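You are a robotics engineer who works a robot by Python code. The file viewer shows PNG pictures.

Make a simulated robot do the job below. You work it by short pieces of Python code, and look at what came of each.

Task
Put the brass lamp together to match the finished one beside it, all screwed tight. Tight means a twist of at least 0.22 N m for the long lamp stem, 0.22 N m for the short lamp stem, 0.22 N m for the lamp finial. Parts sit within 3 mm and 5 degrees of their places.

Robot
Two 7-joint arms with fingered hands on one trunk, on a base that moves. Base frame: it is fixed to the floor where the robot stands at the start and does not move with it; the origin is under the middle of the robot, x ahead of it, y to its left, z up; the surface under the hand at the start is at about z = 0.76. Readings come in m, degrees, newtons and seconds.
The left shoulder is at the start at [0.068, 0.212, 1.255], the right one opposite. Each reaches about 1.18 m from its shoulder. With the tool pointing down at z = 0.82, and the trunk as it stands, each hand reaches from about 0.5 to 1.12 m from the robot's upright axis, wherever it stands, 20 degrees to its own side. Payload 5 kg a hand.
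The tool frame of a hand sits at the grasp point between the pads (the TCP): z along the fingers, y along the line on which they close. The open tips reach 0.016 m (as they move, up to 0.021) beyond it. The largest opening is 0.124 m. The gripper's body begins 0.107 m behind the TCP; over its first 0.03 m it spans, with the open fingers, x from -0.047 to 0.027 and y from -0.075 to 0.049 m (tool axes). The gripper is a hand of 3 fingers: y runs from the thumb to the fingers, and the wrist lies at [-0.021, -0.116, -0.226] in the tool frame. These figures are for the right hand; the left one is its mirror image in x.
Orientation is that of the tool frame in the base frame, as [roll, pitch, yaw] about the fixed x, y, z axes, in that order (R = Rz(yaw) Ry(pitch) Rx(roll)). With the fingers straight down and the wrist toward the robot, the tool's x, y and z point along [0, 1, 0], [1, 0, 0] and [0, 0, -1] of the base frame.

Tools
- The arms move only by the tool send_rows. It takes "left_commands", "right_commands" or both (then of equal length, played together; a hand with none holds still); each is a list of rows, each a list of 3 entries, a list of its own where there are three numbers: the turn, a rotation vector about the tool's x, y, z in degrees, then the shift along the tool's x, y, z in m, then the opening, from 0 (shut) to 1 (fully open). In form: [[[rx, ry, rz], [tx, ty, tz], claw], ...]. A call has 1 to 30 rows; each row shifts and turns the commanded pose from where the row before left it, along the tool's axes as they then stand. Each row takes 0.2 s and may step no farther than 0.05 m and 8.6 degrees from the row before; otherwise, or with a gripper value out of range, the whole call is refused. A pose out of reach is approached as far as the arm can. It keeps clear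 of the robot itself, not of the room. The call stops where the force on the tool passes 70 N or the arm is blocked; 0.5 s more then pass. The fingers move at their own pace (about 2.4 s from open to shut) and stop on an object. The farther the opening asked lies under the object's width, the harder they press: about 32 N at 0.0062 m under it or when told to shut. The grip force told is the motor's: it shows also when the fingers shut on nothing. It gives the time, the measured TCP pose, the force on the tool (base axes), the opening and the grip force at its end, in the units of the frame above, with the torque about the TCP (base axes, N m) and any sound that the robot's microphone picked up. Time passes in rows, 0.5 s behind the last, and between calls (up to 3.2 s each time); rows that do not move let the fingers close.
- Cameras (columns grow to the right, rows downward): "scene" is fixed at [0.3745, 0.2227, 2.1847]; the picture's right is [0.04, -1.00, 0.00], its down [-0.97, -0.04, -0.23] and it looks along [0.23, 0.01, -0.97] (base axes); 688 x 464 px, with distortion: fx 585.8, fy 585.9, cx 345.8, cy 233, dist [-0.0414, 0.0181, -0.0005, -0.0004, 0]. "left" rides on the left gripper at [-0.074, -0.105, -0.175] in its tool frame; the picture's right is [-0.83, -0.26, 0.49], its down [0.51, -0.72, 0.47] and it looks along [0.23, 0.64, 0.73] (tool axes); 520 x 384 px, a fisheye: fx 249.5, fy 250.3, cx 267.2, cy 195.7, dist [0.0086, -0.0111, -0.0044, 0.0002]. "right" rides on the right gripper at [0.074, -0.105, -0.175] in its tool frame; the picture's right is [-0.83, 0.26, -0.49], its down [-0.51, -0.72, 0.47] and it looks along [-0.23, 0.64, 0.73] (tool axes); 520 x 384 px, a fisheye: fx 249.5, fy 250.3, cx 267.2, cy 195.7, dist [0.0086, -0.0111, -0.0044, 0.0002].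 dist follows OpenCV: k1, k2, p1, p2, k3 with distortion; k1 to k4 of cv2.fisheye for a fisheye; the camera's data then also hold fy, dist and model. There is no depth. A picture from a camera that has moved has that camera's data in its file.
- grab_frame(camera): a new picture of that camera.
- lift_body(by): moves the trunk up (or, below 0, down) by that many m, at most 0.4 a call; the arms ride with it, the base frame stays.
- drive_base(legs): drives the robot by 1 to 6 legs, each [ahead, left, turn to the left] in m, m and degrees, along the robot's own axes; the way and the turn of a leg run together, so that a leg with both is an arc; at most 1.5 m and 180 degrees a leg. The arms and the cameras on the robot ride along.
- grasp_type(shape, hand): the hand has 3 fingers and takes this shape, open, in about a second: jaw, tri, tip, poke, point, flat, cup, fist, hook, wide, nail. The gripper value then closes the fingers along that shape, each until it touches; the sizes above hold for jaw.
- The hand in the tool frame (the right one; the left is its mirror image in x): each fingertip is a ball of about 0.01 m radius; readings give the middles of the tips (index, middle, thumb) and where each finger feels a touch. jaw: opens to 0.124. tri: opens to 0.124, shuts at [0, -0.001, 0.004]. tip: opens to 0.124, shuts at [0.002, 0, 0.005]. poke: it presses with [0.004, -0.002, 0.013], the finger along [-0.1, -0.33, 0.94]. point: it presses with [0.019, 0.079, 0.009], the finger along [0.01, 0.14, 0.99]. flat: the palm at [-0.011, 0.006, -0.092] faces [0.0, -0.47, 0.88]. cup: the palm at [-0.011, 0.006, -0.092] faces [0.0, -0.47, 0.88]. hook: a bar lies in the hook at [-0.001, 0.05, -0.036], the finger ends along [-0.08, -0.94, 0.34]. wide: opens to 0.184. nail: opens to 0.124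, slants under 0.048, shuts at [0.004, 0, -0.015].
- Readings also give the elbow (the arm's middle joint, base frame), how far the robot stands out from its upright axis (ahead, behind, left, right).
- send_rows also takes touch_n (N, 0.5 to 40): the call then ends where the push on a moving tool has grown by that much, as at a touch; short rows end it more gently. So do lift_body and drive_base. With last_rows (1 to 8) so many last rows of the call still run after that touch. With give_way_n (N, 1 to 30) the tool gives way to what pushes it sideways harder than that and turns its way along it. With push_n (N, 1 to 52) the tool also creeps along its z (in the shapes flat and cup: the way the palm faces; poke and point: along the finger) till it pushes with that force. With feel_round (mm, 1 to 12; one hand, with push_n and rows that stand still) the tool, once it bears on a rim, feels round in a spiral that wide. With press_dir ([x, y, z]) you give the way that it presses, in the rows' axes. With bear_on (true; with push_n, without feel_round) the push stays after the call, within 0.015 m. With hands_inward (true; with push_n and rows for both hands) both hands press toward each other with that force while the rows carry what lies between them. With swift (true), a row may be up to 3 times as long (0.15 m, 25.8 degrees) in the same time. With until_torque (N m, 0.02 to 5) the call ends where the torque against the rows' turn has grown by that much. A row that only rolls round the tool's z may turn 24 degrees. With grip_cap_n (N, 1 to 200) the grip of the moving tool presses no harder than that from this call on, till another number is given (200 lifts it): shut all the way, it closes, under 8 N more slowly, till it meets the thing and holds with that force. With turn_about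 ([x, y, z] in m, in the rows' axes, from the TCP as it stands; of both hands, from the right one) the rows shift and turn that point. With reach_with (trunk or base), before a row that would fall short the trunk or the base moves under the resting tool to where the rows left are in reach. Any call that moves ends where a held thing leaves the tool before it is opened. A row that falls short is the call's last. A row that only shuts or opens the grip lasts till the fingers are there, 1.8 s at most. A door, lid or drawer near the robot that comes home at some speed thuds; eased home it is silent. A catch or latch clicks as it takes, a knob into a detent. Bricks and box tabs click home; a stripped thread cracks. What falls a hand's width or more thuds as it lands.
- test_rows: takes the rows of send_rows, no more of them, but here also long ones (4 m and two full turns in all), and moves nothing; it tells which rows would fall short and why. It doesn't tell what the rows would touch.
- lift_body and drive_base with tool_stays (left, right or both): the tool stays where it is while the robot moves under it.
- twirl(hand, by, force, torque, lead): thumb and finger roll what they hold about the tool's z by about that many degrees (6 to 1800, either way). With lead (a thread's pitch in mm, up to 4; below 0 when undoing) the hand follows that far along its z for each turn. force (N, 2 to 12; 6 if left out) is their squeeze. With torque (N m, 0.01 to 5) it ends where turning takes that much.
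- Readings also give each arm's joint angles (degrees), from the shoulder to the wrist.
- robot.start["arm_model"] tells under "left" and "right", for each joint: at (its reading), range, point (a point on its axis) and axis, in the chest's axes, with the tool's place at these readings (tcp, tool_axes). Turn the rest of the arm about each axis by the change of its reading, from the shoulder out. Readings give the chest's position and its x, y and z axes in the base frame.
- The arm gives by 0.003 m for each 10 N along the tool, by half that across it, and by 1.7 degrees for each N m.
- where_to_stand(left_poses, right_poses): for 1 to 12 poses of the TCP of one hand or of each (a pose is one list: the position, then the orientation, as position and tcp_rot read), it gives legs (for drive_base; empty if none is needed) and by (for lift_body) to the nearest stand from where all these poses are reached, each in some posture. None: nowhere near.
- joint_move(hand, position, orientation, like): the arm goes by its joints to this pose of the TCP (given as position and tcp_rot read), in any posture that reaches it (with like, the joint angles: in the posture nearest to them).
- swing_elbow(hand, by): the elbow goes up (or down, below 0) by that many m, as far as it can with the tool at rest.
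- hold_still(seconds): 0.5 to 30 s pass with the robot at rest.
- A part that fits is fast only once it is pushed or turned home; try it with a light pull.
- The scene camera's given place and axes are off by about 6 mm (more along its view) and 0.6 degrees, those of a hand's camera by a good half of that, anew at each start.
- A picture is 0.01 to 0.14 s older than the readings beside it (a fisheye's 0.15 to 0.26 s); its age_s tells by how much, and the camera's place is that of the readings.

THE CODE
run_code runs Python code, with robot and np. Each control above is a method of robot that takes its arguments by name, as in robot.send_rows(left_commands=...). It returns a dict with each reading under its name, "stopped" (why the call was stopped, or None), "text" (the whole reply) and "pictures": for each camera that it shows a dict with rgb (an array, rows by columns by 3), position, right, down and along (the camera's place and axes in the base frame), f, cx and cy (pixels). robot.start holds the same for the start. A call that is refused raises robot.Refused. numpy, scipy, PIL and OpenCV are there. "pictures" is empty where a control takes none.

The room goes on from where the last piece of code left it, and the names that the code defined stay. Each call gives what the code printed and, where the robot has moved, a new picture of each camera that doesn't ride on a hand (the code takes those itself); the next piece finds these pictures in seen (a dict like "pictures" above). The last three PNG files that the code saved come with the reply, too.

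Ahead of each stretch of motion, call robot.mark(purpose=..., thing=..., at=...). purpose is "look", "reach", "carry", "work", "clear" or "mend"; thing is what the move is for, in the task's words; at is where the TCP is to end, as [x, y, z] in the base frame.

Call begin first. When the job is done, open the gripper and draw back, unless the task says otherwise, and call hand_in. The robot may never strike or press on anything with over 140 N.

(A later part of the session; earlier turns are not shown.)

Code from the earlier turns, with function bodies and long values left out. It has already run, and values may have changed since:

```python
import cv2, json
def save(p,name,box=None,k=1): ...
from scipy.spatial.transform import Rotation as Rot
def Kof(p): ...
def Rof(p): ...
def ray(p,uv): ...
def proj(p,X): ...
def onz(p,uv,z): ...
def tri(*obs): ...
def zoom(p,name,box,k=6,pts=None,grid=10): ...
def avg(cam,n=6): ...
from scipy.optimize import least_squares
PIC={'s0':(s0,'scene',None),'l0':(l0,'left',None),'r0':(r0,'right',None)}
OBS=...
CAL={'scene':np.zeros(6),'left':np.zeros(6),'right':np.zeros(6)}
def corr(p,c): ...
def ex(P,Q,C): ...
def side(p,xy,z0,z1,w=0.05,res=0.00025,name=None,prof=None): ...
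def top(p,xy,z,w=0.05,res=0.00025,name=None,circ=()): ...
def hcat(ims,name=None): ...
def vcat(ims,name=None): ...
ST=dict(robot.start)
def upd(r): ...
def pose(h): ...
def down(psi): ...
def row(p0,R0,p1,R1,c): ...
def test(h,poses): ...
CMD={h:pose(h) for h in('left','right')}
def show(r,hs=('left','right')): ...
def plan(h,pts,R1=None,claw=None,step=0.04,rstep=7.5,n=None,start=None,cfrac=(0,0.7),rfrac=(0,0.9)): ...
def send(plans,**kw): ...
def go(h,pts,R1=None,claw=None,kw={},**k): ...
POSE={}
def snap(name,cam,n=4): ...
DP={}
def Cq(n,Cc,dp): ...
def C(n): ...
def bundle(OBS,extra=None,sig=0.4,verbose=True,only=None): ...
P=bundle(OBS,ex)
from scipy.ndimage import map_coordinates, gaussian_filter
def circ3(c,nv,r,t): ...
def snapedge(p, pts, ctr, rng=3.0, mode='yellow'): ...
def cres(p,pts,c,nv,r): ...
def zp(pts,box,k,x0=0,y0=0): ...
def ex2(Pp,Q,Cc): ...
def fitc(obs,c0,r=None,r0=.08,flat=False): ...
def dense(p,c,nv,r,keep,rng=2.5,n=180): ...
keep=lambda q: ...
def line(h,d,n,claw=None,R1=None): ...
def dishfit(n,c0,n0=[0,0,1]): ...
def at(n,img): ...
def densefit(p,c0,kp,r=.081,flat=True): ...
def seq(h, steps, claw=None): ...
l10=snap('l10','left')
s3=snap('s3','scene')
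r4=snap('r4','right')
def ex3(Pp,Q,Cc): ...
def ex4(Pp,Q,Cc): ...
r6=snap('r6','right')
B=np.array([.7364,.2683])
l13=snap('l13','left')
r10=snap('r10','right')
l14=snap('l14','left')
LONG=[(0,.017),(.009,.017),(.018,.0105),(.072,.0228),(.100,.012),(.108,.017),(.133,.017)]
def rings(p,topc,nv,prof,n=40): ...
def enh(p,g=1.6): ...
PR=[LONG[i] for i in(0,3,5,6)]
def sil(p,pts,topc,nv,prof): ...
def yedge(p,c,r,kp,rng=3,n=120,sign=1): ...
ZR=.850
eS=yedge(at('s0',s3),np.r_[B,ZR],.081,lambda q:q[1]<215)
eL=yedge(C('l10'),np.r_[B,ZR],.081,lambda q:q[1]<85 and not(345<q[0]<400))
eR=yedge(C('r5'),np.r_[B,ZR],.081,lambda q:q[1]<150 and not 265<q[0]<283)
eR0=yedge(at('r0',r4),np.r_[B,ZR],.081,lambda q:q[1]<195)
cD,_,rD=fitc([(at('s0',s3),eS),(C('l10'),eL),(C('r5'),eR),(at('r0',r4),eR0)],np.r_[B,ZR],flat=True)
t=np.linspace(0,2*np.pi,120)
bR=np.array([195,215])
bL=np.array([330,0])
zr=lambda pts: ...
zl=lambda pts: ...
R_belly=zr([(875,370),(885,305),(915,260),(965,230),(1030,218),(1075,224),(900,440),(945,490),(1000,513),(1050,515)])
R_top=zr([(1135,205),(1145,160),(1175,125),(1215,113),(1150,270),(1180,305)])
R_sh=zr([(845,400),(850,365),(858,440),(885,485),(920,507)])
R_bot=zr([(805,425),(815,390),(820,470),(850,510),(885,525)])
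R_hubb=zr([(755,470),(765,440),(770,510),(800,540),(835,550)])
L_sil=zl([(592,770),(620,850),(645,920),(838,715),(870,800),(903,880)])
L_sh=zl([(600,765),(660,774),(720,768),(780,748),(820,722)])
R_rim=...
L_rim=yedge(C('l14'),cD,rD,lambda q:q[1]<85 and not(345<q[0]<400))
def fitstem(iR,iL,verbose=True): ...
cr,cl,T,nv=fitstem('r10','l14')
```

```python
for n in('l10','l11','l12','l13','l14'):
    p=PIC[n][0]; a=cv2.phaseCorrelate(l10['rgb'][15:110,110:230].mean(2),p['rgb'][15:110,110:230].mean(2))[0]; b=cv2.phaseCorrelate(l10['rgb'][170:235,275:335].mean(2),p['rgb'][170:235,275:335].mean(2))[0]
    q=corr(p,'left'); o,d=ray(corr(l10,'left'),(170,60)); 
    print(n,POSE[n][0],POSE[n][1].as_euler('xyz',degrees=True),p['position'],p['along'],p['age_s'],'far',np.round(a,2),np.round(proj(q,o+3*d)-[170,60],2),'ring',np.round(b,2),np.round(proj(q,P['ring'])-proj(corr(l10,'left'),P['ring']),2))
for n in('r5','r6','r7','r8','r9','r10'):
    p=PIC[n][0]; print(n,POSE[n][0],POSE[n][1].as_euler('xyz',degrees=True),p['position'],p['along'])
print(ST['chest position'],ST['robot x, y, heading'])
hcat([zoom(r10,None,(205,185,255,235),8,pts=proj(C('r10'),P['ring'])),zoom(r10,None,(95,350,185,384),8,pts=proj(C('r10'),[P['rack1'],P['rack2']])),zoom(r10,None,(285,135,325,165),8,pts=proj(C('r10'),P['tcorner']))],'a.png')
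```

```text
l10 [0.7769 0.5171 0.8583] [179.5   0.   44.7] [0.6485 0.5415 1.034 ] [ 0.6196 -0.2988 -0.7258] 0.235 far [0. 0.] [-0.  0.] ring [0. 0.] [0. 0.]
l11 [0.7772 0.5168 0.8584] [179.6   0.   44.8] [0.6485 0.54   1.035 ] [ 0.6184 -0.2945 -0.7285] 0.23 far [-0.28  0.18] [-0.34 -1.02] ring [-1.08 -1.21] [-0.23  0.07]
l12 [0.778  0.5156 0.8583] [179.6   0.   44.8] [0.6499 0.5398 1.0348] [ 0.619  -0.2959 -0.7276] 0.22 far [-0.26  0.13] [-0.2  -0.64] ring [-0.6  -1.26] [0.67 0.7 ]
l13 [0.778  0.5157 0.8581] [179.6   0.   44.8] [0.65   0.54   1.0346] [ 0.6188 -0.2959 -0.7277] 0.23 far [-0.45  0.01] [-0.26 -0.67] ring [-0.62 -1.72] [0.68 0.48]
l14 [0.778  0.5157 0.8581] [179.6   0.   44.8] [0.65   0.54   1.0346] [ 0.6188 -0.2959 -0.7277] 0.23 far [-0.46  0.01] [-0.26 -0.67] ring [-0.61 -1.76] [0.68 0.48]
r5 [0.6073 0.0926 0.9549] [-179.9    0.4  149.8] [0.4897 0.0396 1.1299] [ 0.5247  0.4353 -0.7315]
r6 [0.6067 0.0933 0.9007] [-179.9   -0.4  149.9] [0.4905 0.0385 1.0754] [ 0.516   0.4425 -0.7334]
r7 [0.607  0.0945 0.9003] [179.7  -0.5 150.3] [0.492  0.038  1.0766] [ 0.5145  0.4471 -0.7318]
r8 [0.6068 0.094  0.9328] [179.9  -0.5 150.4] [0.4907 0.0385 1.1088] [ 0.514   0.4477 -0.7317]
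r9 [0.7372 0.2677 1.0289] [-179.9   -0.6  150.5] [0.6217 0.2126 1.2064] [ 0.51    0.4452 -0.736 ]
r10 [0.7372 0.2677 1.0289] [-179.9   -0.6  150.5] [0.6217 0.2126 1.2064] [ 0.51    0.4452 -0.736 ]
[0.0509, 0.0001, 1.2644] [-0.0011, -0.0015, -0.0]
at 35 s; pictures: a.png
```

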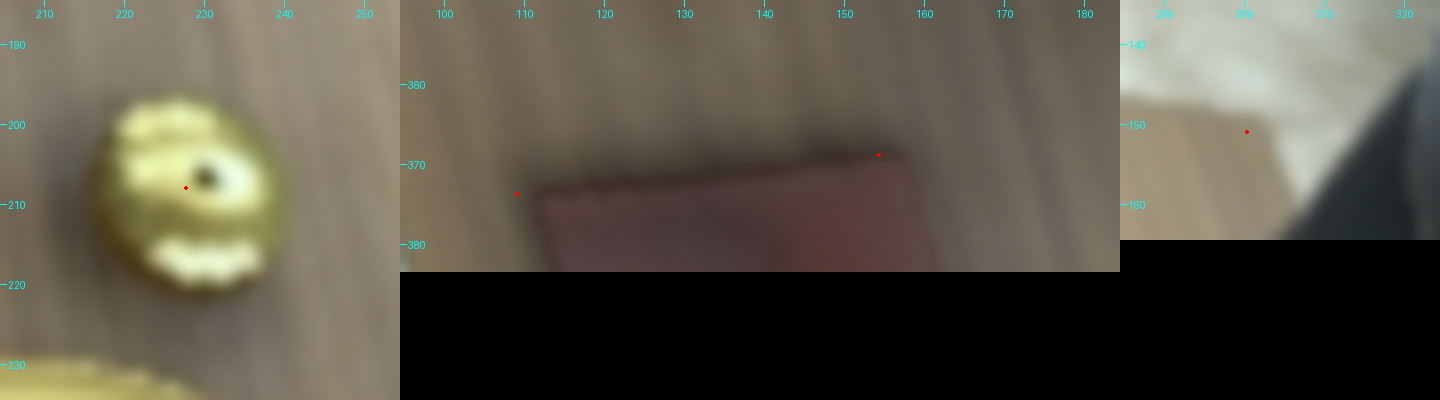

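```python
import inspect
src='''
def bundle(OBS,extra=None,sig=0.4,verbose=True,only=None):
    names=list(OBS); cams=['scene','left','right']; used=sorted({n for o in OBS.values() for n in o}); hp=[n for n in used if PIC[n][1]!='scene']
    X0=[P[k] if k in P else tri(*[(C(n),uv) for n,uv in OBS[k].items()])[0] for k in names]
    sg=np.r_[[.004,.004,.008,.007,.007,.007]+[.002,.002,.003,.004,.004,.004]*2,([.0009]*3+[.003]*3)*len(hp)]; m=len(sg)
    def f(x):
        Cc={c:x[6*i:6*i+6] for i,c in enumerate(cams)}; D={n:x[18+6*i:24+6*i] for i,n in enumerate(hp)}; Pp=dict(zip(names,x[m:].reshape(-1,3)))
        Q={n:Cq(n,Cc,D.get(n)) for n in used}
        r=[x[:m]/sg]
        for n in used:
            ks=[k for k in names if n in OBS[k]]
            r.append(np.ravel((proj(Q[n],[Pp[k] for k in ks]).reshape(-1,2)-np.array([OBS[k][n] for k in ks]))/sig))
        if extra: r.append(np.array(extra(Pp,Q,Cc)))
        return np.concatenate(r)
    x0=np.r_[np.concatenate([CAL[c] for c in cams]),np.ravel([DP.get(n,np.zeros(6)) for n in hp]),np.ravel(X0)]
    so=least_squares(f,x0,x_scale=0.003,loss='soft_l1',f_scale=2,max_nfev=25)
    x=so.x; Pp=dict(zip(names,x[m:].reshape(-1,3)))
    for i,c in enumerate(cams): CAL[c]=x[6*i:6*i+6]
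    for i,n in enumerate(hp): DP[n]=x[18+6*i:24+6*i]
    cov=np.linalg.inv(so.jac.T@so.jac); sd=np.sqrt(np.diag(cov))
    if verbose:
        for c in cams: print(c,CAL[c][:3]*1000,np.degrees(CAL[c][3:]))
        print({n:(np.round(DP[n][:3]*1000,1).tolist(),np.round(np.degrees(DP[n][3:]),2).tolist()) for n in hp})
        for i,k in enumerate(names):
            if only is None or k in only: print(k,Pp[k],np.round(sd[m+3*i:m+3+3*i]*1000,1),{n:np.round(proj(C(n),Pp[k])-uv,1).tolist() for n,uv in OBS[k].items()})
    P.update(Pp); return P
'''
exec(src)
OBS['ring']['r10']=(230.2,206.7); OBS['rack2']['r10']=(112,373); OBS['rack1']['r10']=(157.8,368.6); OBS['tcorner']['r10']=(303,149.2)
OBS['hubfloor']={'r10':(211.8,282.3),'l14':(372.3,70.3),'r5':(281.5,166.3)}; P['hubfloor']=np.r_[B,.841]
OBS['hub']['l14']=(367.4,54.9); OBS['basetip']['l14']=(364.2,46.8); OBS['ring']['l14']=(301.1,194.75)
OBS['longfl'].pop('r6')
def ex5(Pp,Q,Cc): return ex4(Pp,Q,Cc)+list((Pp['hubfloor'][:2]-Pp['hub'][:2])/.0003)
bundle(OBS,ex5)
```

```text
scene [ 1.7837 -0.0713 -0.3459] [-0.1592 -0.0784  0.7176]
left [-0.5714 -0.0056  0.1447] [0.0368 0.0949 0.6129]
right [-0.3043  1.1222 -0.9837] [-0.1034 -0.1318 -0.1191]
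{'l0': ([0.3, 0.3, -0.7], [0.08, 0.14, 0.13]), 'l1': ([0.1, 0.2, -0.1], [-0.04, 0.02, -0.0]), 'l10': ([-0.4, -1.1, 0.4], [-0.02, -0.14, 0.01]), 'l14': ([0.2, 0.7, 0.1], [-0.14, 0.03, 0.01]), 'l2': ([-0.2, -0.1, 0.0], [0.01, -0.03, 0.01]), 'l3': ([0.4, -0.1, 0.0], [0.02, 0.06, -0.01]), 'l5': ([-0.7, -0.1, 0.3], [0.1, -0.03, 0.07]), 'r0': ([-0.0, -0.2, -0.4], [0.21, 0.17, -0.13]), 'r10': ([-0.6, 0.2, -0.0], [-0.21, -0.38, 0.09]), 'r5': ([0.6, 0.2, 0.4], [-0.06, 0.03, -0.03])}
dish [0.9623 0.3947 0.7911] [1.3 1.2 2.5] {'s0': [0.0, -0.0], 'l0': [-0.1, -0.1], 'r0': [-0.0, 0.0], 'l1': [0.0, 0.0], 'l2': [-0.0, -0.0]}
ring [0.8123 0.4293 0.782 ] [1.2 1.1 2.3] {'s0': [0.1, -0.2], 'l0': [-0.2, 0.1], 'r0': [-0.1, -0.1], 'l10': [0.0, -0.2], 'r10': [0.0, 0.1], 'l14': [0.1, 0.2]}
basetop [0.7371 0.2678 0.84  ] [1.  1.1 2.2] {'s0': [-0.0, 0.3], 'l0': [0.2, -0.0], 'r0': [-0.3, 0.1], 'l5': [-0.1, -0.4]}
basetip [0.7373 0.2676 0.8799] [1.  1.1 2. ] {'l5': [-0.1, 0.4], 'l10': [-0.1, -0.1], 'l14': [0.0, 0.1]}
bowl [ 0.7891 -0.0108  0.7991] [1.3 1.2 2.3] {'s0': [0.1, -0.1], 'l0': [-0.0, -0.1], 'r0': [-0.1, 0.3], 'l5': [-0.1, -0.1], 'l10': [0.1, 0.1], 'r5': [0.0, -0.1]}
longfl [0.6076 0.0936 0.902 ] [1.1 1.1 2. ] {'s0': [-0.4, -0.0], 'l0': [0.2, -0.1], 'r0': [0.0, -0.1], 'r5': [-0.0, -0.0]}
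longtip [0.6076 0.0938 0.9354] [1.1 1.1 2. ] {'s0': [0.0, 0.0], 'l0': [0.3, 0.3], 'r5': [0.2, 0.1]}
fintip [0.6149 0.0088 0.8582] [1.2 1.1 2.2] {'s0': [0.2, 0.2], 'l0': [0.1, 0.0], 'r0': [-0.0, -0.1], 'r5': [0.0, -0.0]}
shortfl [ 0.6219 -0.0751  0.8566] [1.4 1.6 2.8] {'s0': [-0.2, 0.1], 'l0': [-0.2, -0.1]}
shorttip [ 0.622  -0.0749  0.9072] [1.4 1.6 2.7] {'s0': [0.2, -0.1], 'l0': [0.2, 0.1]}
rack1 [0.6441 0.1363 0.7688] [1.2 1.2 2.2] {'s0': [0.3, 0.0], 'l0': [-0.3, -0.8], 'r0': [-0.0, -0.1], 'l10': [0.2, -0.2], 'r10': [-0.3, -0.3]}
rack2 [0.5665 0.1295 0.7689] [1.2 1.2 2.2] {'s0': [0.2, -0.3], 'l0': [0.1, 0.6], 'l10': [-0.3, 0.0], 'r5': [-0.0, -0.2], 'r10': [-0.1, 0.2]}
rack3 [ 0.6651 -0.1124  0.769 ] [1.4 1.5 2.3] {'s0': [0.1, 0.1], 'r0': [0.0, 0.0], 'l10': [-0.1, 0.4]}
tcorner [1.0909 0.6574 0.7571] [2.3 2.3 3. ] {'s0': [-0.1, -0.2], 'r0': [0.1, 0.2], 'r10': [-0.3, 0.2]}
seam [ 1.1486 -0.1012  0.7569] [2.6 2.  3. ] {'s0': [-0.3, 0.3], 'l0': [-0.0, 0.1], 'r0': [0.6, -0.7], 'l5': [0.3, 0.0]}
held [0.9636 0.3947 0.7911] [0.7 0.8 2.5] {'l3': [0.1, -0.0]}
hub [0.7366 0.2681 0.8678] [1.  1.1 2. ] {'l10': [-0.1, -0.1], 's0': [-0.3, -0.3], 'r5': [0.0, -0.1], 'r0': [0.1, 0.1], 'l14': [0.0, 0.1]}
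hubfloor [0.7365 0.2682 0.8441] [1.1 1.1 2.1] {'r10': [0.2, 0.0], 'l14': [-0.1, -0.2], 'r5': [-0.2, 0.5]}
at 35 s; pictures: none, as the robot has not moved
```

```python
B=np.array([.7368,.2680])
R1=Rot.from_rotvec(np.radians([0,-1.0,0]))*CMD['right'][1]
r=send({'right':seq('right',[([0,0,0],0)]) if False else line('right',[.0043,.0032,-.012],4,R1=R1)})
```

```text
t 36.2 stopped: None
  right {'position': [0.7401, 0.2727, 1.0158], 'tcp_rot': [179.5, 0.2, 150.4], 'contact_force': [-0.4, 0.3, -5.6], 'wrist_torque': [0.01, 0.01, 0.01], 'finger_gap': 0.0244, 'gripper_force': 31.8, 'shape': 'tip', 'fingertips': [[0.0019, 0.021, 0.0048], [-0.0138, -0.0042, -0.0712], [0.0011, -0.0238, 0.0035]], 'joint angles': [87.5, 0.3, -52.4, 84.0, 50.5, -81.4, 3.1], 'elbow': [0.4982, -0.1859, 1.0471]}
  + right_touch : [[0.0017, 0.0155, 0.0053], None, [0.0007, -0.0184, 0.0034]]
  + right joints allow a turn about the tool's z of : [80.0, -100.0]
  err mm right [-1.1    0.334 -1.2  ] [0.331  0.578  0.4038]
at 36 s; pictures: scene
```

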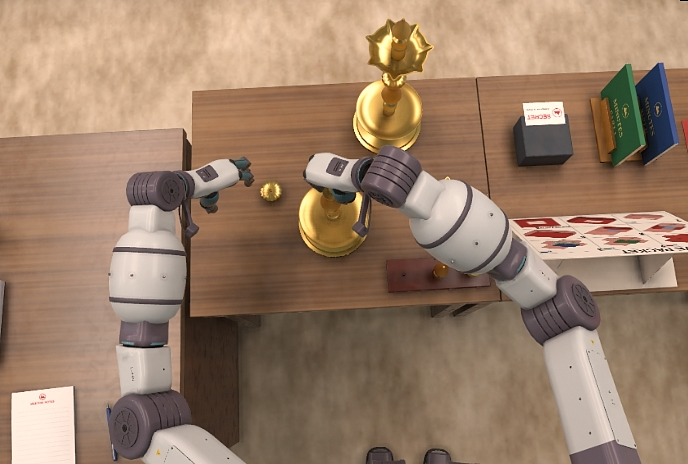

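```python
r11=snap('r11','right'); l15=snap('l15','left')
hcat([zoom(enh(r11,1.3),None,(195,215,295,300),7),zoom(l15,None,(330,0,400,85),8)],'a.png')
def sideE(p,*a,**k): return side(enh(p,1.2),*a,**k)
hcat([side(C('l15'),B,.83,.94,.03,.00012),sideE(C('r11'),B,.79,1.07,.04,.0003),top(enh(C('r11'),1.2),B,.868,.04,.00015,circ=(.015,))],'b.png')
```

```text
r11 cam in tool [ 0.0725 -0.1054 -0.176 ] [-0.2328  0.6406  0.7317]
l15 cam in tool [-0.0738 -0.1063 -0.1772] [0.2307 0.6411 0.7321]
at 36 s; pictures: a.png, b.png
```

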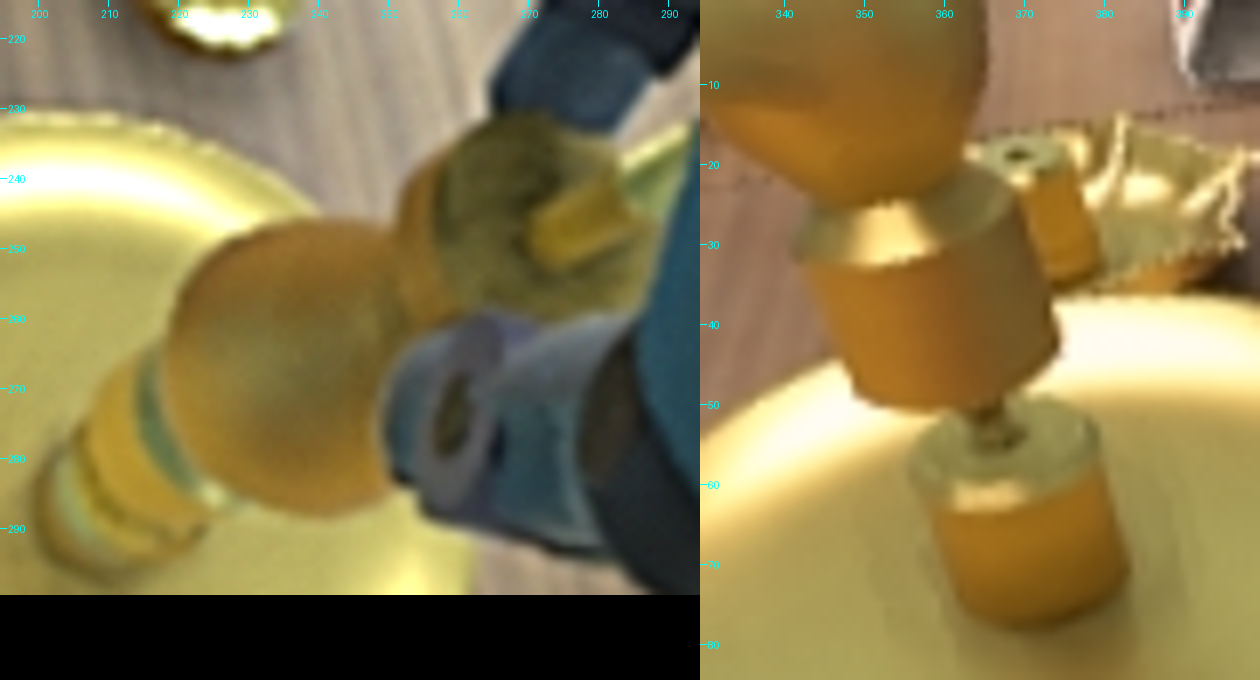

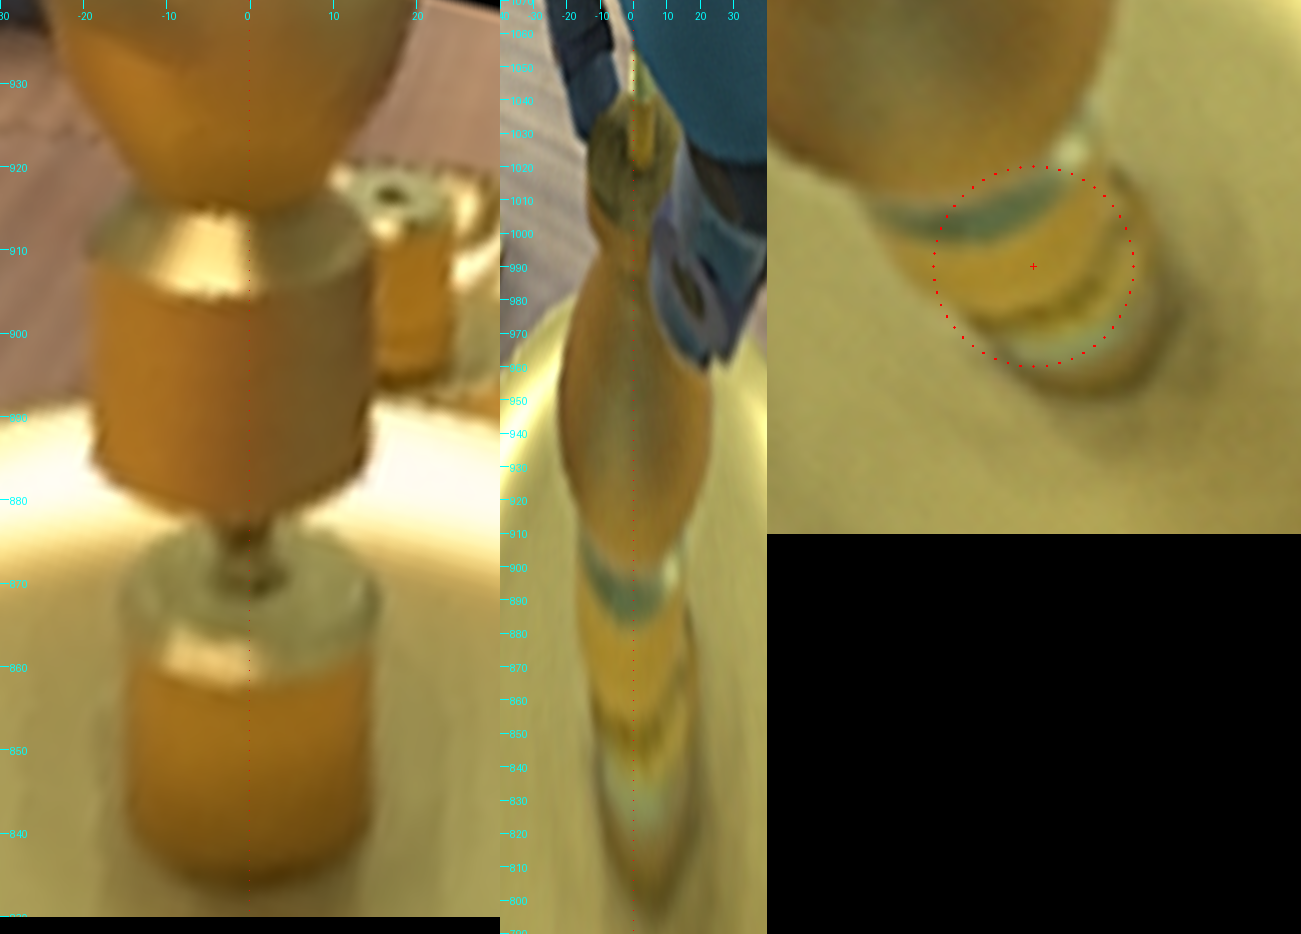

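```python
r=send({'right':line('right',[-.0005,-.0033,-.001],3)})
```

```text
t 36.9 stopped: None
  right {'position': [0.7415, 0.2684, 1.0161], 'tcp_rot': [179.5, 0.2, 150.4], 'contact_force': [0.3, 0.5, -5.5], 'wrist_torque': [-0.01, 0.0, -0.02], 'finger_gap': 0.0245, 'gripper_force': 32.1, 'shape': 'tip', 'fingertips': [[0.0019, 0.021, 0.0048], [-0.0138, -0.0042, -0.0712], [0.0011, -0.0238, 0.0035]], 'joint angles': [87.4, 0.6, -52.3, 84.3, 50.5, -81.5, 3.1], 'elbow': [0.5002, -0.1924, 1.044]}
  + right_touch : [[0.0025, 0.0152, 0.0053], None, [0.0011, -0.0181, 0.0031]]
  + right joints allow a turn about the tool's z of : [80.0, -110.0]
  err mm right [ 0.8   -0.666  0.1  ] [0.331  0.578  0.4038]
at 37 s; pictures: scene
```

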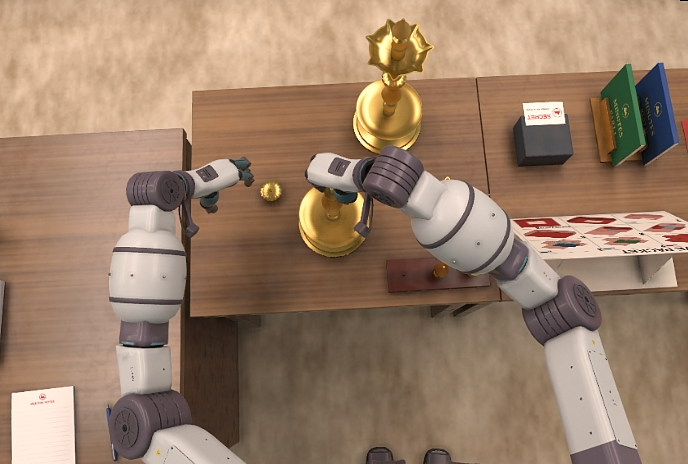

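```python
def look2(zlo=.83,zhi=.94,zc=.868):
    global NS
    NS+=1; a='rr%d'%NS; b='ll%d'%NS; snap(a,'right'); snap(b,'left')
    hcat([side(C(b),B,zlo,zhi,.03,.00012),sideE(C(a),B,zlo-.04,zhi+.13,.04,.0003),top(enh(C(a),1.2),B,zc,.04,.00012,circ=(.015,))],'b.png'); return a,b
NS=0; look2()
```

```text
rr1 cam in tool [ 0.0753 -0.1047 -0.1759] [-0.2331  0.6415  0.7308]
ll1 cam in tool [-0.0738 -0.1062 -0.1772] [0.2306 0.641  0.7321]
at 37 s; pictures: b.png
```

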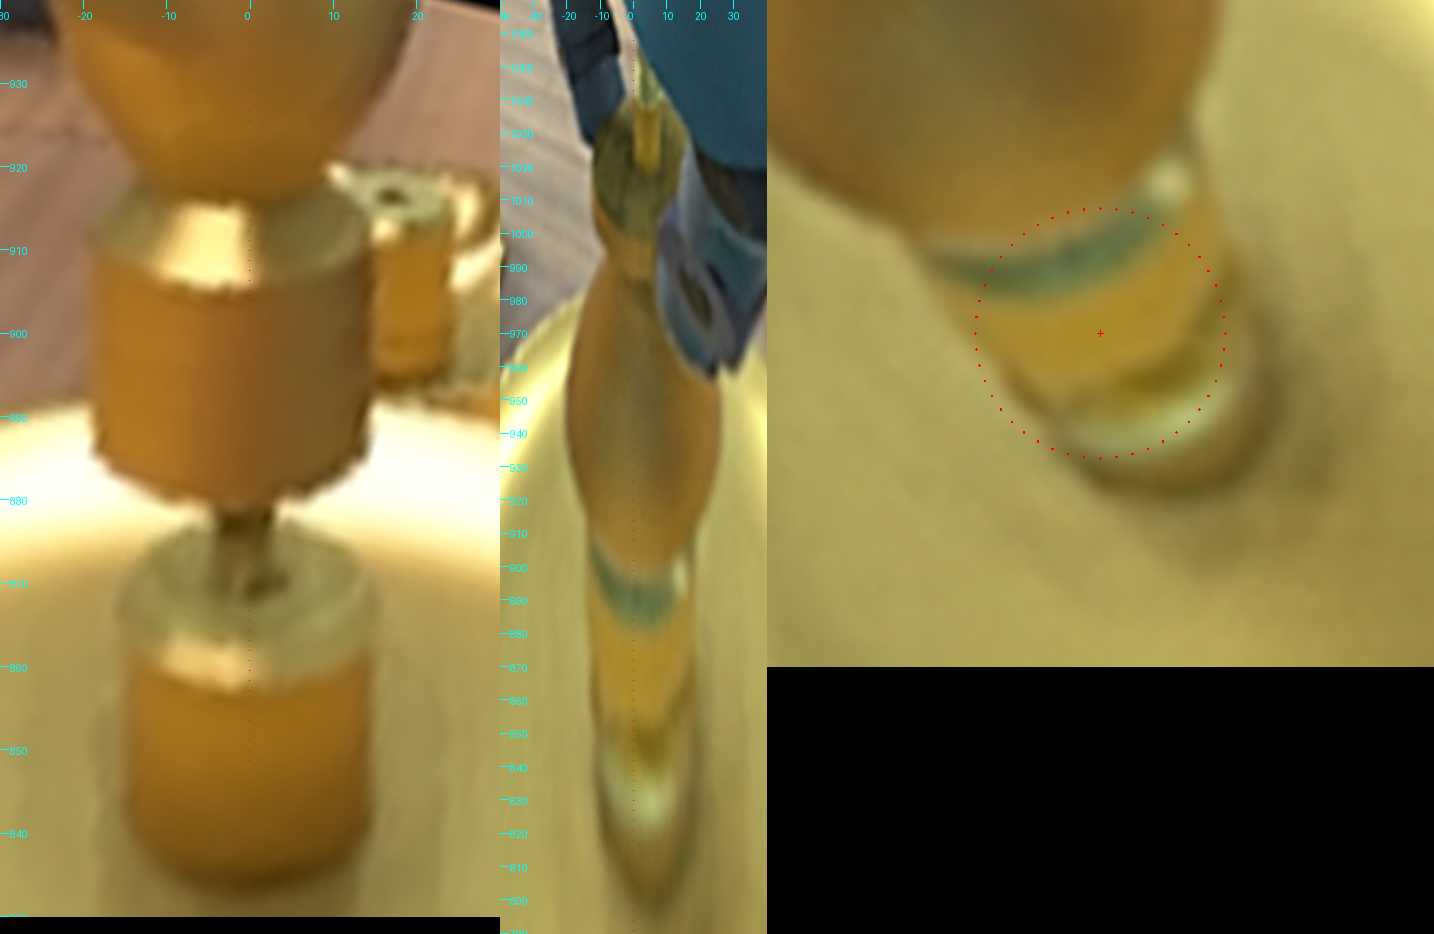

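```python
r=send({'right':seq('right',[([-.0008,-.0018,-.0015],2),([0,0,-.016],10)])},touch_n=5)
```

```text
t 39.5 stopped: stopped in row 10 (right hand): the force on the tool changed by as much as was asked; the commanded pose now lies on the row's line, as far along as the tool got
  right {'position': [0.7388, 0.2687, 1.0037], 'tcp_rot': [179.5, 0.3, 150.5], 'contact_force': [-2.3, 2.8, -5.9], 'wrist_torque': [0.0, -0.01, 0.01], 'finger_gap': 0.025, 'gripper_force': 32.3, 'shape': 'tip', 'fingertips': [[0.002, 0.0224, 0.0056], [-0.0138, -0.0042, -0.0712], [0.0011, -0.0238, 0.0035]], 'joint angles': [86.9, 1.1, -53.3, 84.5, 50.6, -80.4, 3.2], 'elbow': [0.4988, -0.1909, 1.0411]}
  + right_touch : [[0.0015, 0.016, 0.0052], None, [0.0013, -0.0165, 0.0035]]
  + right joints allow a turn about the tool's z of : [80.0, -110.0]
  + stopped in row 10 (right hand) : the force on the tool changed by as much as was asked; the commanded pose now lies on the row's line, as far along as the tool got
  err mm right [-1.1    1.434  5.2  ] [0.2808 0.4914 0.5038]
at 39 s; pictures: scene
```

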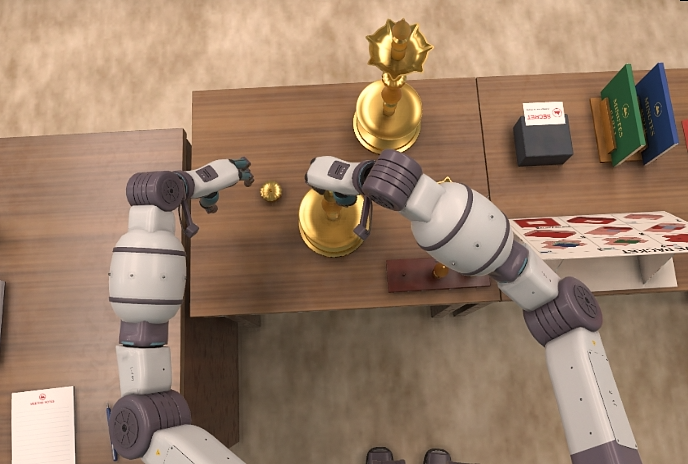

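```python
look2()
```

```text
rr2 cam in tool [ 0.0747 -0.1048 -0.1752] [-0.232   0.6411  0.7316]
ll2 cam in tool [-0.0738 -0.1063 -0.1771] [0.2304 0.6412 0.732 ]
at 39 s; pictures: b.png
```

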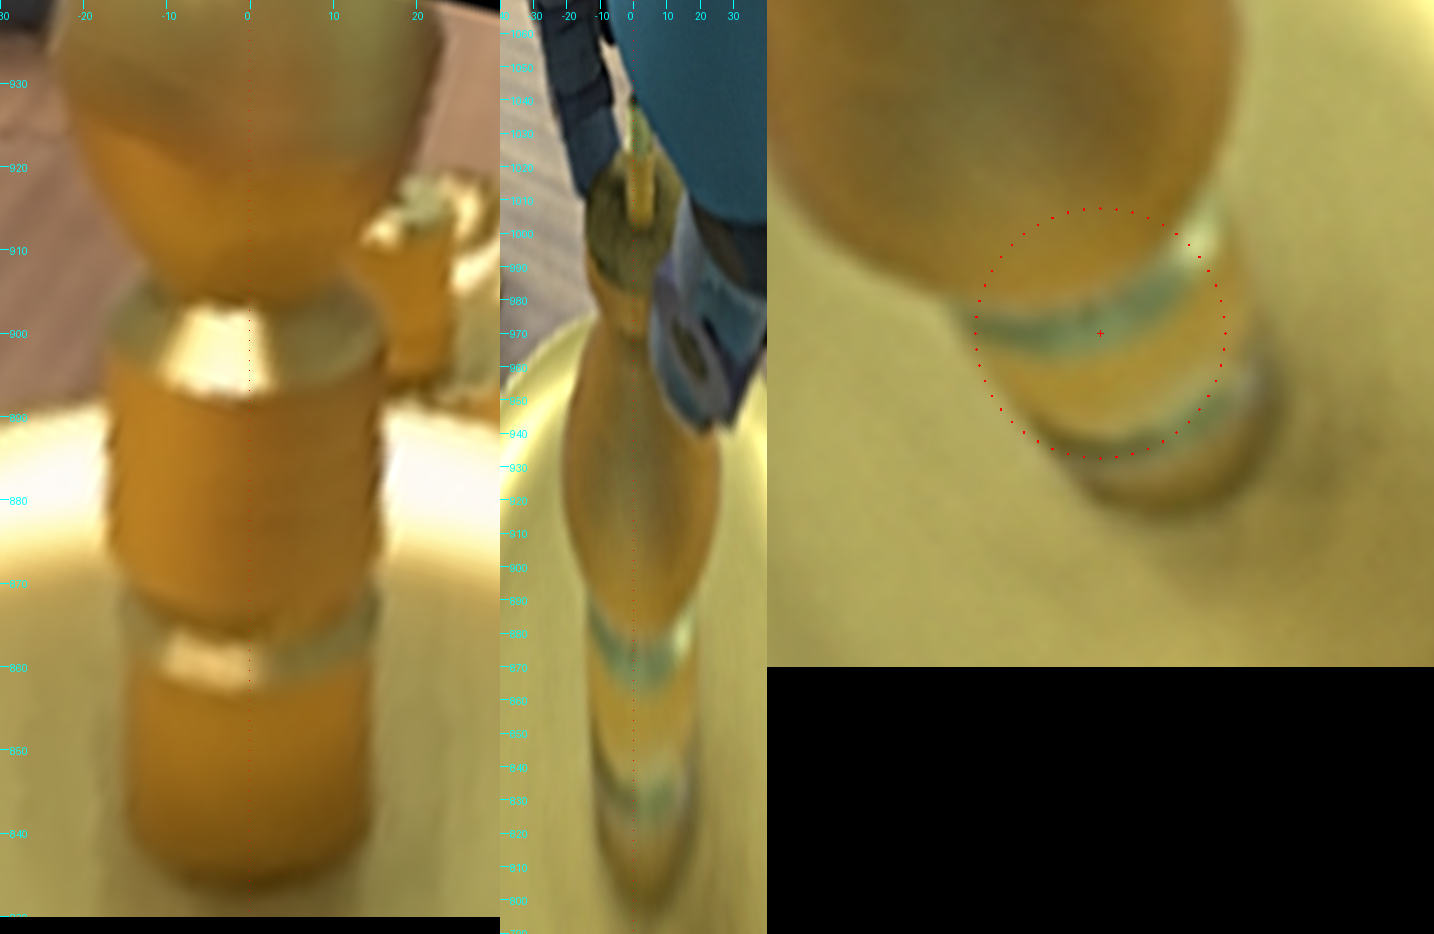

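```python
r=send({'right':seq('right',[([-.0005,.0006,0],1),([0,0,-.005],5)])},touch_n=7)
look2()
```

```text
t 41.1 stopped: stopped in row 6 (right hand): the force on the tool changed by as much as was asked; the commanded pose now lies on the row's line, as far along as the tool got
  right {'position': [0.7386, 0.2685, 1.0036], 'tcp_rot': [179.6, 0.4, 150.4], 'contact_force': [-0.3, 3.2, -5.2], 'wrist_torque': [-0.01, -0.02, 0.04], 'finger_gap': 0.0251, 'gripper_force': 32.6, 'shape': 'tip', 'fingertips': [[0.002, 0.0224, 0.0056], [-0.0138, -0.0042, -0.0712], [0.0004, -0.0243, 0.0029]], 'joint angles': [86.9, 1.1, -53.3, 84.6, 50.5, -80.4, 3.3], 'elbow': [0.4977, -0.1921, 1.0417]}
  + right_touch : [[0.0014, 0.0159, 0.005], None, [0.0008, -0.0165, 0.003]]
  + right joints allow a turn about the tool's z of : [80.0, -110.0]
  + stopped in row 6 (right hand) : the force on the tool changed by as much as was asked; the commanded pose now lies on the row's line, as far along as the tool got
  err mm right [ 0.3 -0.8  4.9] [-0.1363 -0.0377 -0.1006]
rr3 cam in tool [ 0.0743 -0.1054 -0.1751] [-0.2299  0.6433  0.7304]
ll3 cam in tool [-0.0737 -0.1063 -0.1771] [0.2304 0.6412 0.732 ]
at 41 s; pictures: scene, b.png
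```

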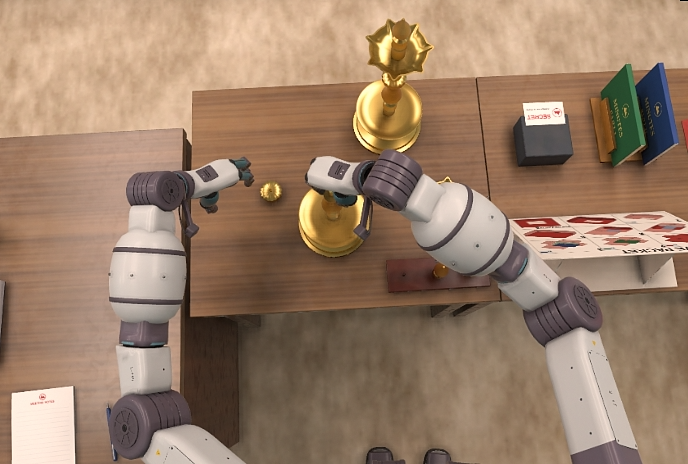

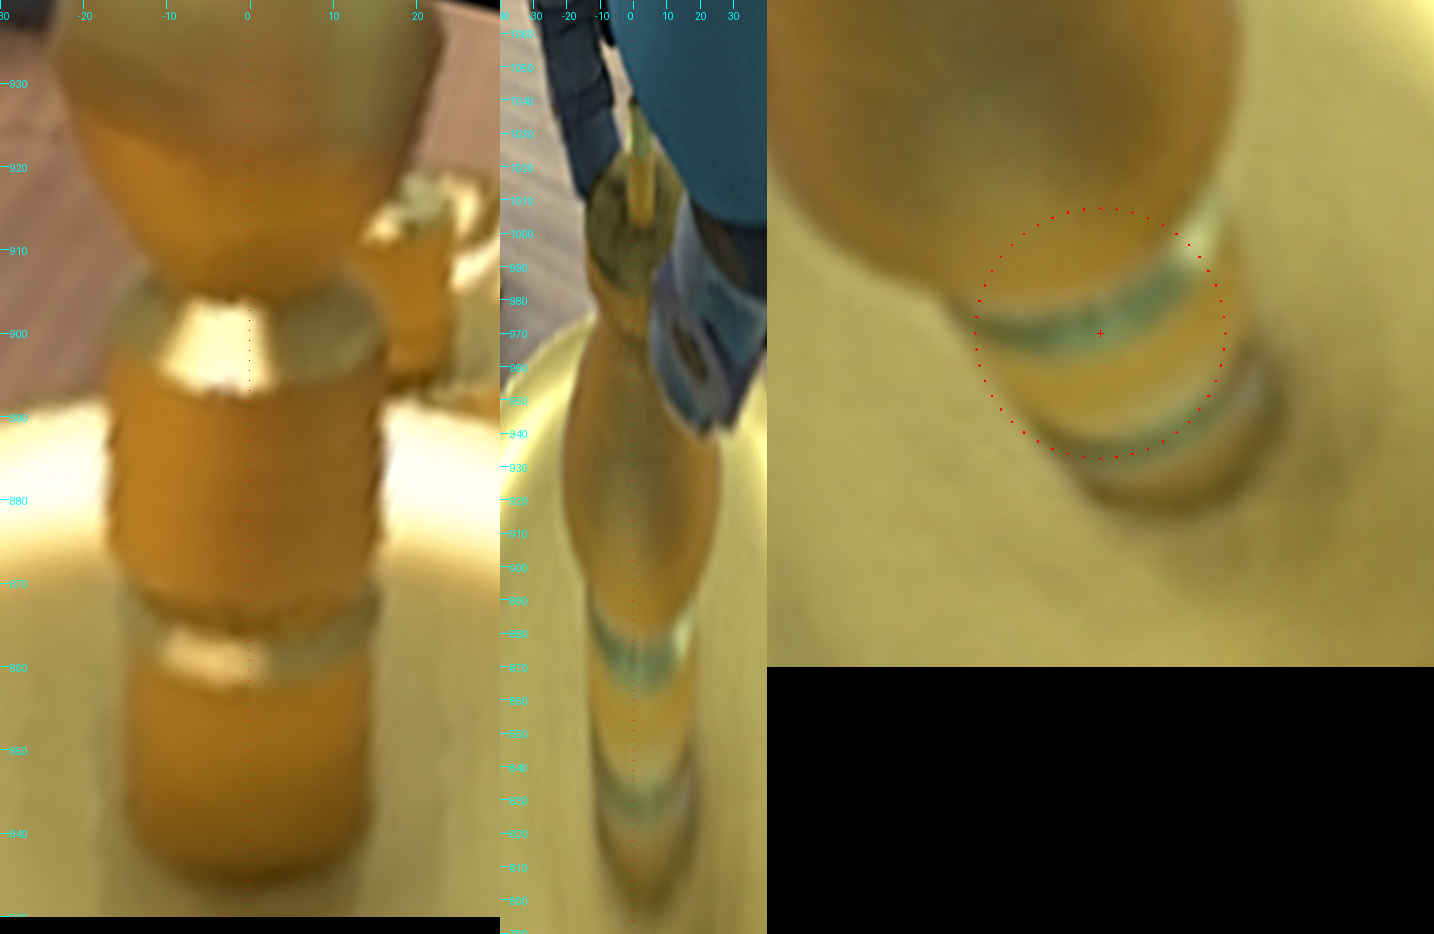

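```python
robot.mark(purpose='work',thing='long lamp stem',at=[.7386,.2685,1.001])
r=upd(robot.twirl(hand='right',by=720,force=8,torque=0.33,lead=1.25)); show(r,['right']); print(r['text'][:600])
```

```text
t 79.1 stopped: None
  right {'position': [0.7391, 0.2668, 1.0009], 'tcp_rot': [179.6, 0.3, 150.4], 'contact_force': [0.8, 0.5, 0.3], 'wrist_torque': [-0.02, 0.01, -0.01], 'finger_gap': 0.0275, 'gripper_force': 0.1, 'shape': 'tip', 'fingertips': [[0.0113, 0.0253, 0.006], [-0.0129, -0.0029, -0.0628], [-0.0074, -0.0257, 0.0035]], 'joint angles': [86.6, 1.2, -53.3, 84.6, 50.4, -80.3, 3.2], 'elbow': [0.4973, -0.1939, 1.0375]}
  + fingers rolled : 721.0
  + strokes : 19
time_s: 79.1
left_position: [0.7776, 0.5155, 0.8586]
left_tcp_rot: [179.6, -0.1, 44.8]
left_contact_force: [0.2, -0.3, 0.6]
left_wrist_torque: [0.02, 0.02, 0.02]
left_finger_gap: 0.0829
left_gripper_force: 0.1
left_shape: jaw
left_fingertips: [[-0.008, 0.05, 0.0052], [0.0155, 0.0501, 0.0059], [0.0003, -0.0512, 0.0033]]
left_joint angles: [62.7, 54.3, -24.6, 74.5, 84.6, -71.3, -46.7]
left_elbow: [0.2688, 0.5921, 1.0395]
right_position: [0.7391, 0.2668, 1.0009]
right_tcp_rot: [179.6, 0.3, 150.4]
right_contact_force: [0.8, 0.5, 0.3]
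right_wrist_torque: [-0.02, 0.01, -0.01]
right_finger_gap: 0.027
at 79 s; pictures: scene
```

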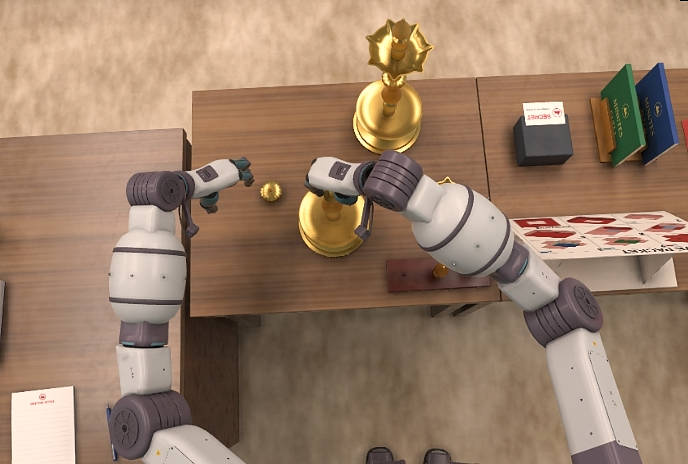

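```python
a,b=look2(); hcat([zoom(PIC['ll3'][0],None,(335,15,395,85),8),zoom(PIC[b][0],None,(335,15,395,85),8),zoom(enh(PIC[a][0],1.3),None,(195,200,305,300),5)],'a.png')
```

```text
rr4 cam in tool [ 0.0759 -0.1055 -0.1749] [-0.2302  0.6427  0.7306]
ll4 cam in tool [-0.0735 -0.1062 -0.1772] [0.2296 0.6412 0.7323]
at 79 s; pictures: b.png, a.png
```

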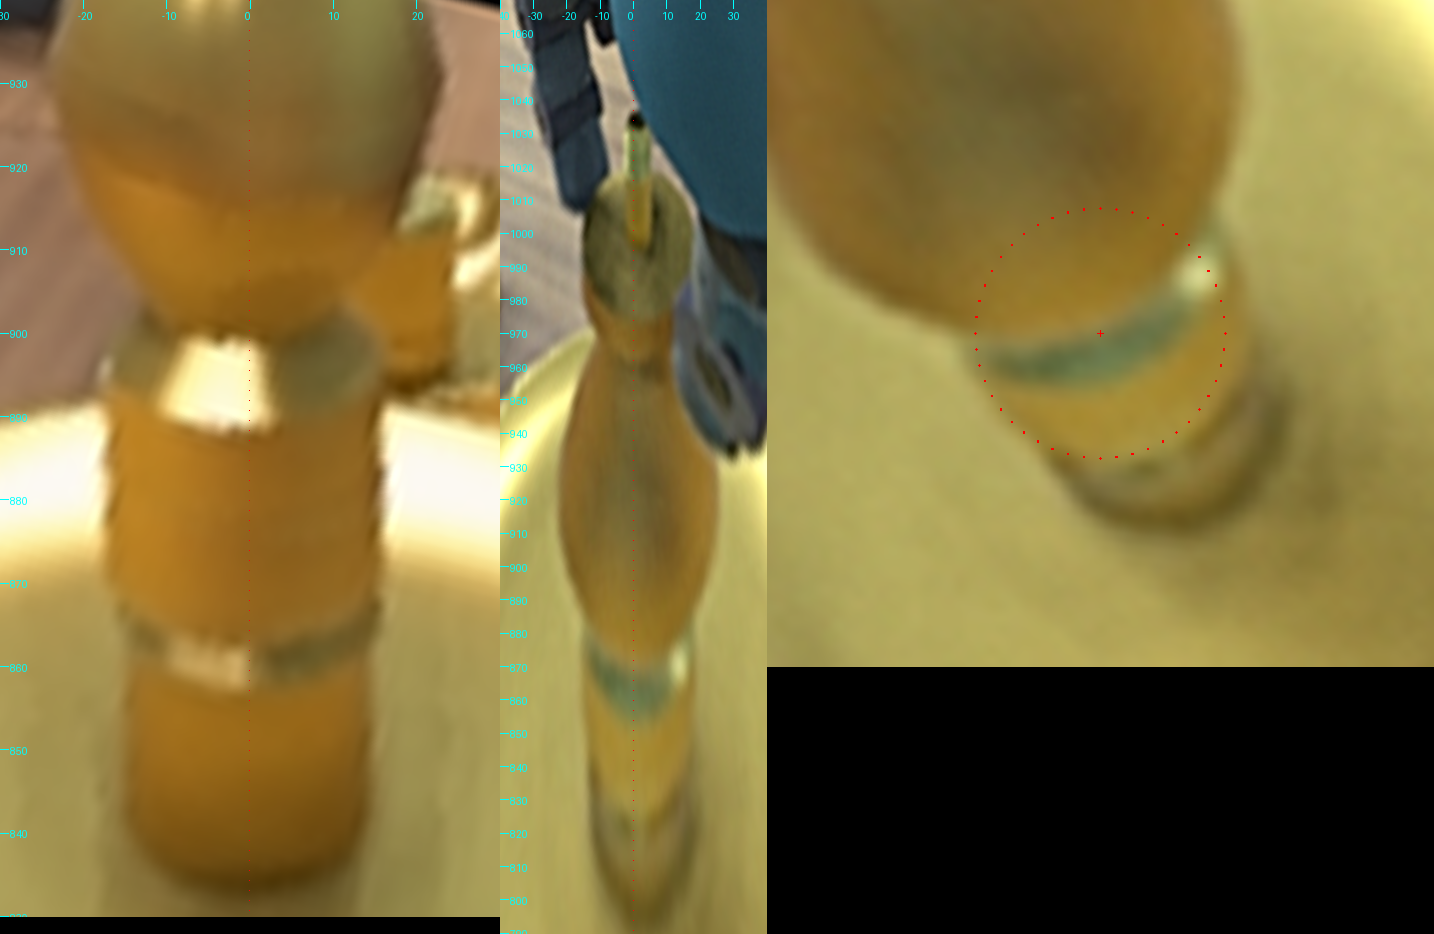

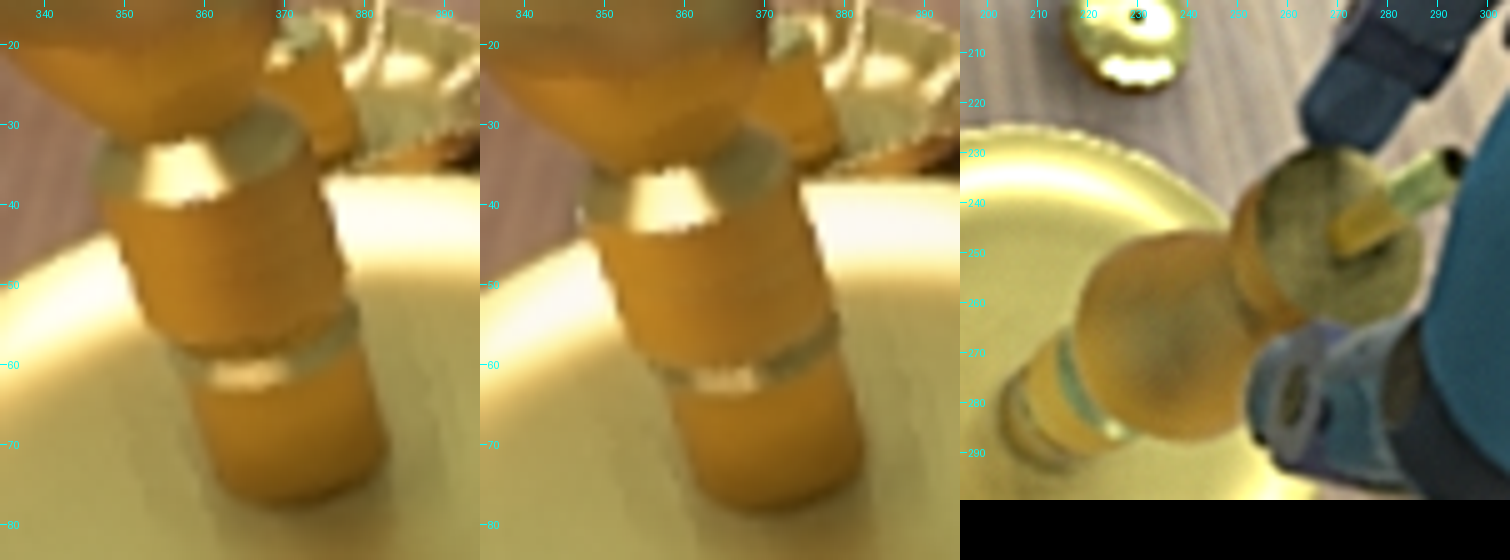

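```python
r=upd(robot.twirl(hand='right',by=540,force=8,torque=0.33,lead=2.5)); show(r,['right']); print(r['text'][-500:])
```

```text
t 135.3 stopped: None
  right {'position': [0.73, 0.2591, 1.0013], 'tcp_rot': [179.0, -0.1, 102.4], 'contact_force': [0.2, 0.5, 1.2], 'wrist_torque': [-0.01, 0.02, 0.05], 'finger_gap': 0.0604, 'gripper_force': 0.0, 'shape': 'tip', 'fingertips': [[-0.0003, 0.0397, 0.0052], [-0.0123, -0.0041, -0.0571], [-0.0002, -0.0408, 0.0035]], 'joint angles': [82.7, -3.8, -54.9, 91.4, 18.4, -98.8, 48.8], 'elbow': [0.4758, -0.1519, 1.0114]}
  + left_mean force : [0.0, 0.21, -0.07]
  + right_mean force : [-0.09, -0.82, -0.36]
  + fingers rolled : 540.0
  + strokes : 12
ape: tip
right_fingertips: [[-0.0003, 0.0397, 0.0052], [-0.0123, -0.0041, -0.0571], [-0.0002, -0.0408, 0.0035]]
right_joint angles: [82.7, -3.8, -54.9, 91.4, 18.4, -98.8, 48.8]
right_elbow: [0.4758, -0.1519, 1.0114]
trunk travel left (down, up): [-0.448, 0.115]
robot x, y, heading: [-0.0011, -0.0015, -0.0]
stands out: [0.859, 0.26, 0.715, 0.285]
chest position: [0.0497, -0.0014, 1.2638]
chest axes: [[0.9001, 0.0, -0.4357], [0.0, 1.0, 0.0], [0.4357, 0.0, 0.9001]]
fingers rolled: 540.0
strokes: 12
at 135 s; pictures: scene
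```

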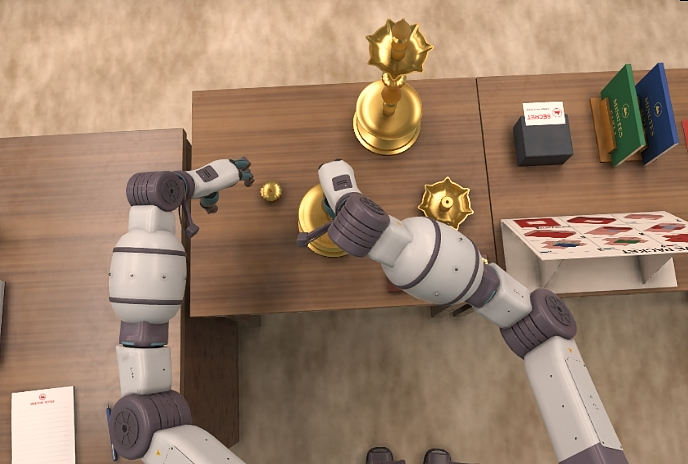

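```python
a,b=look2(); hcat([zoom(PIC['ll4'][0],None,(305,15,445,170),5),zoom(PIC[b][0],None,(305,15,445,170),5)],'a.png')
```

```text
rr5 cam in tool [ 0.0751 -0.1059 -0.1743] [-0.2299  0.64    0.7332]
ll5 cam in tool [-0.0735 -0.1062 -0.1773] [0.2297 0.6412 0.7323]
at 135 s; pictures: b.png, a.png
```

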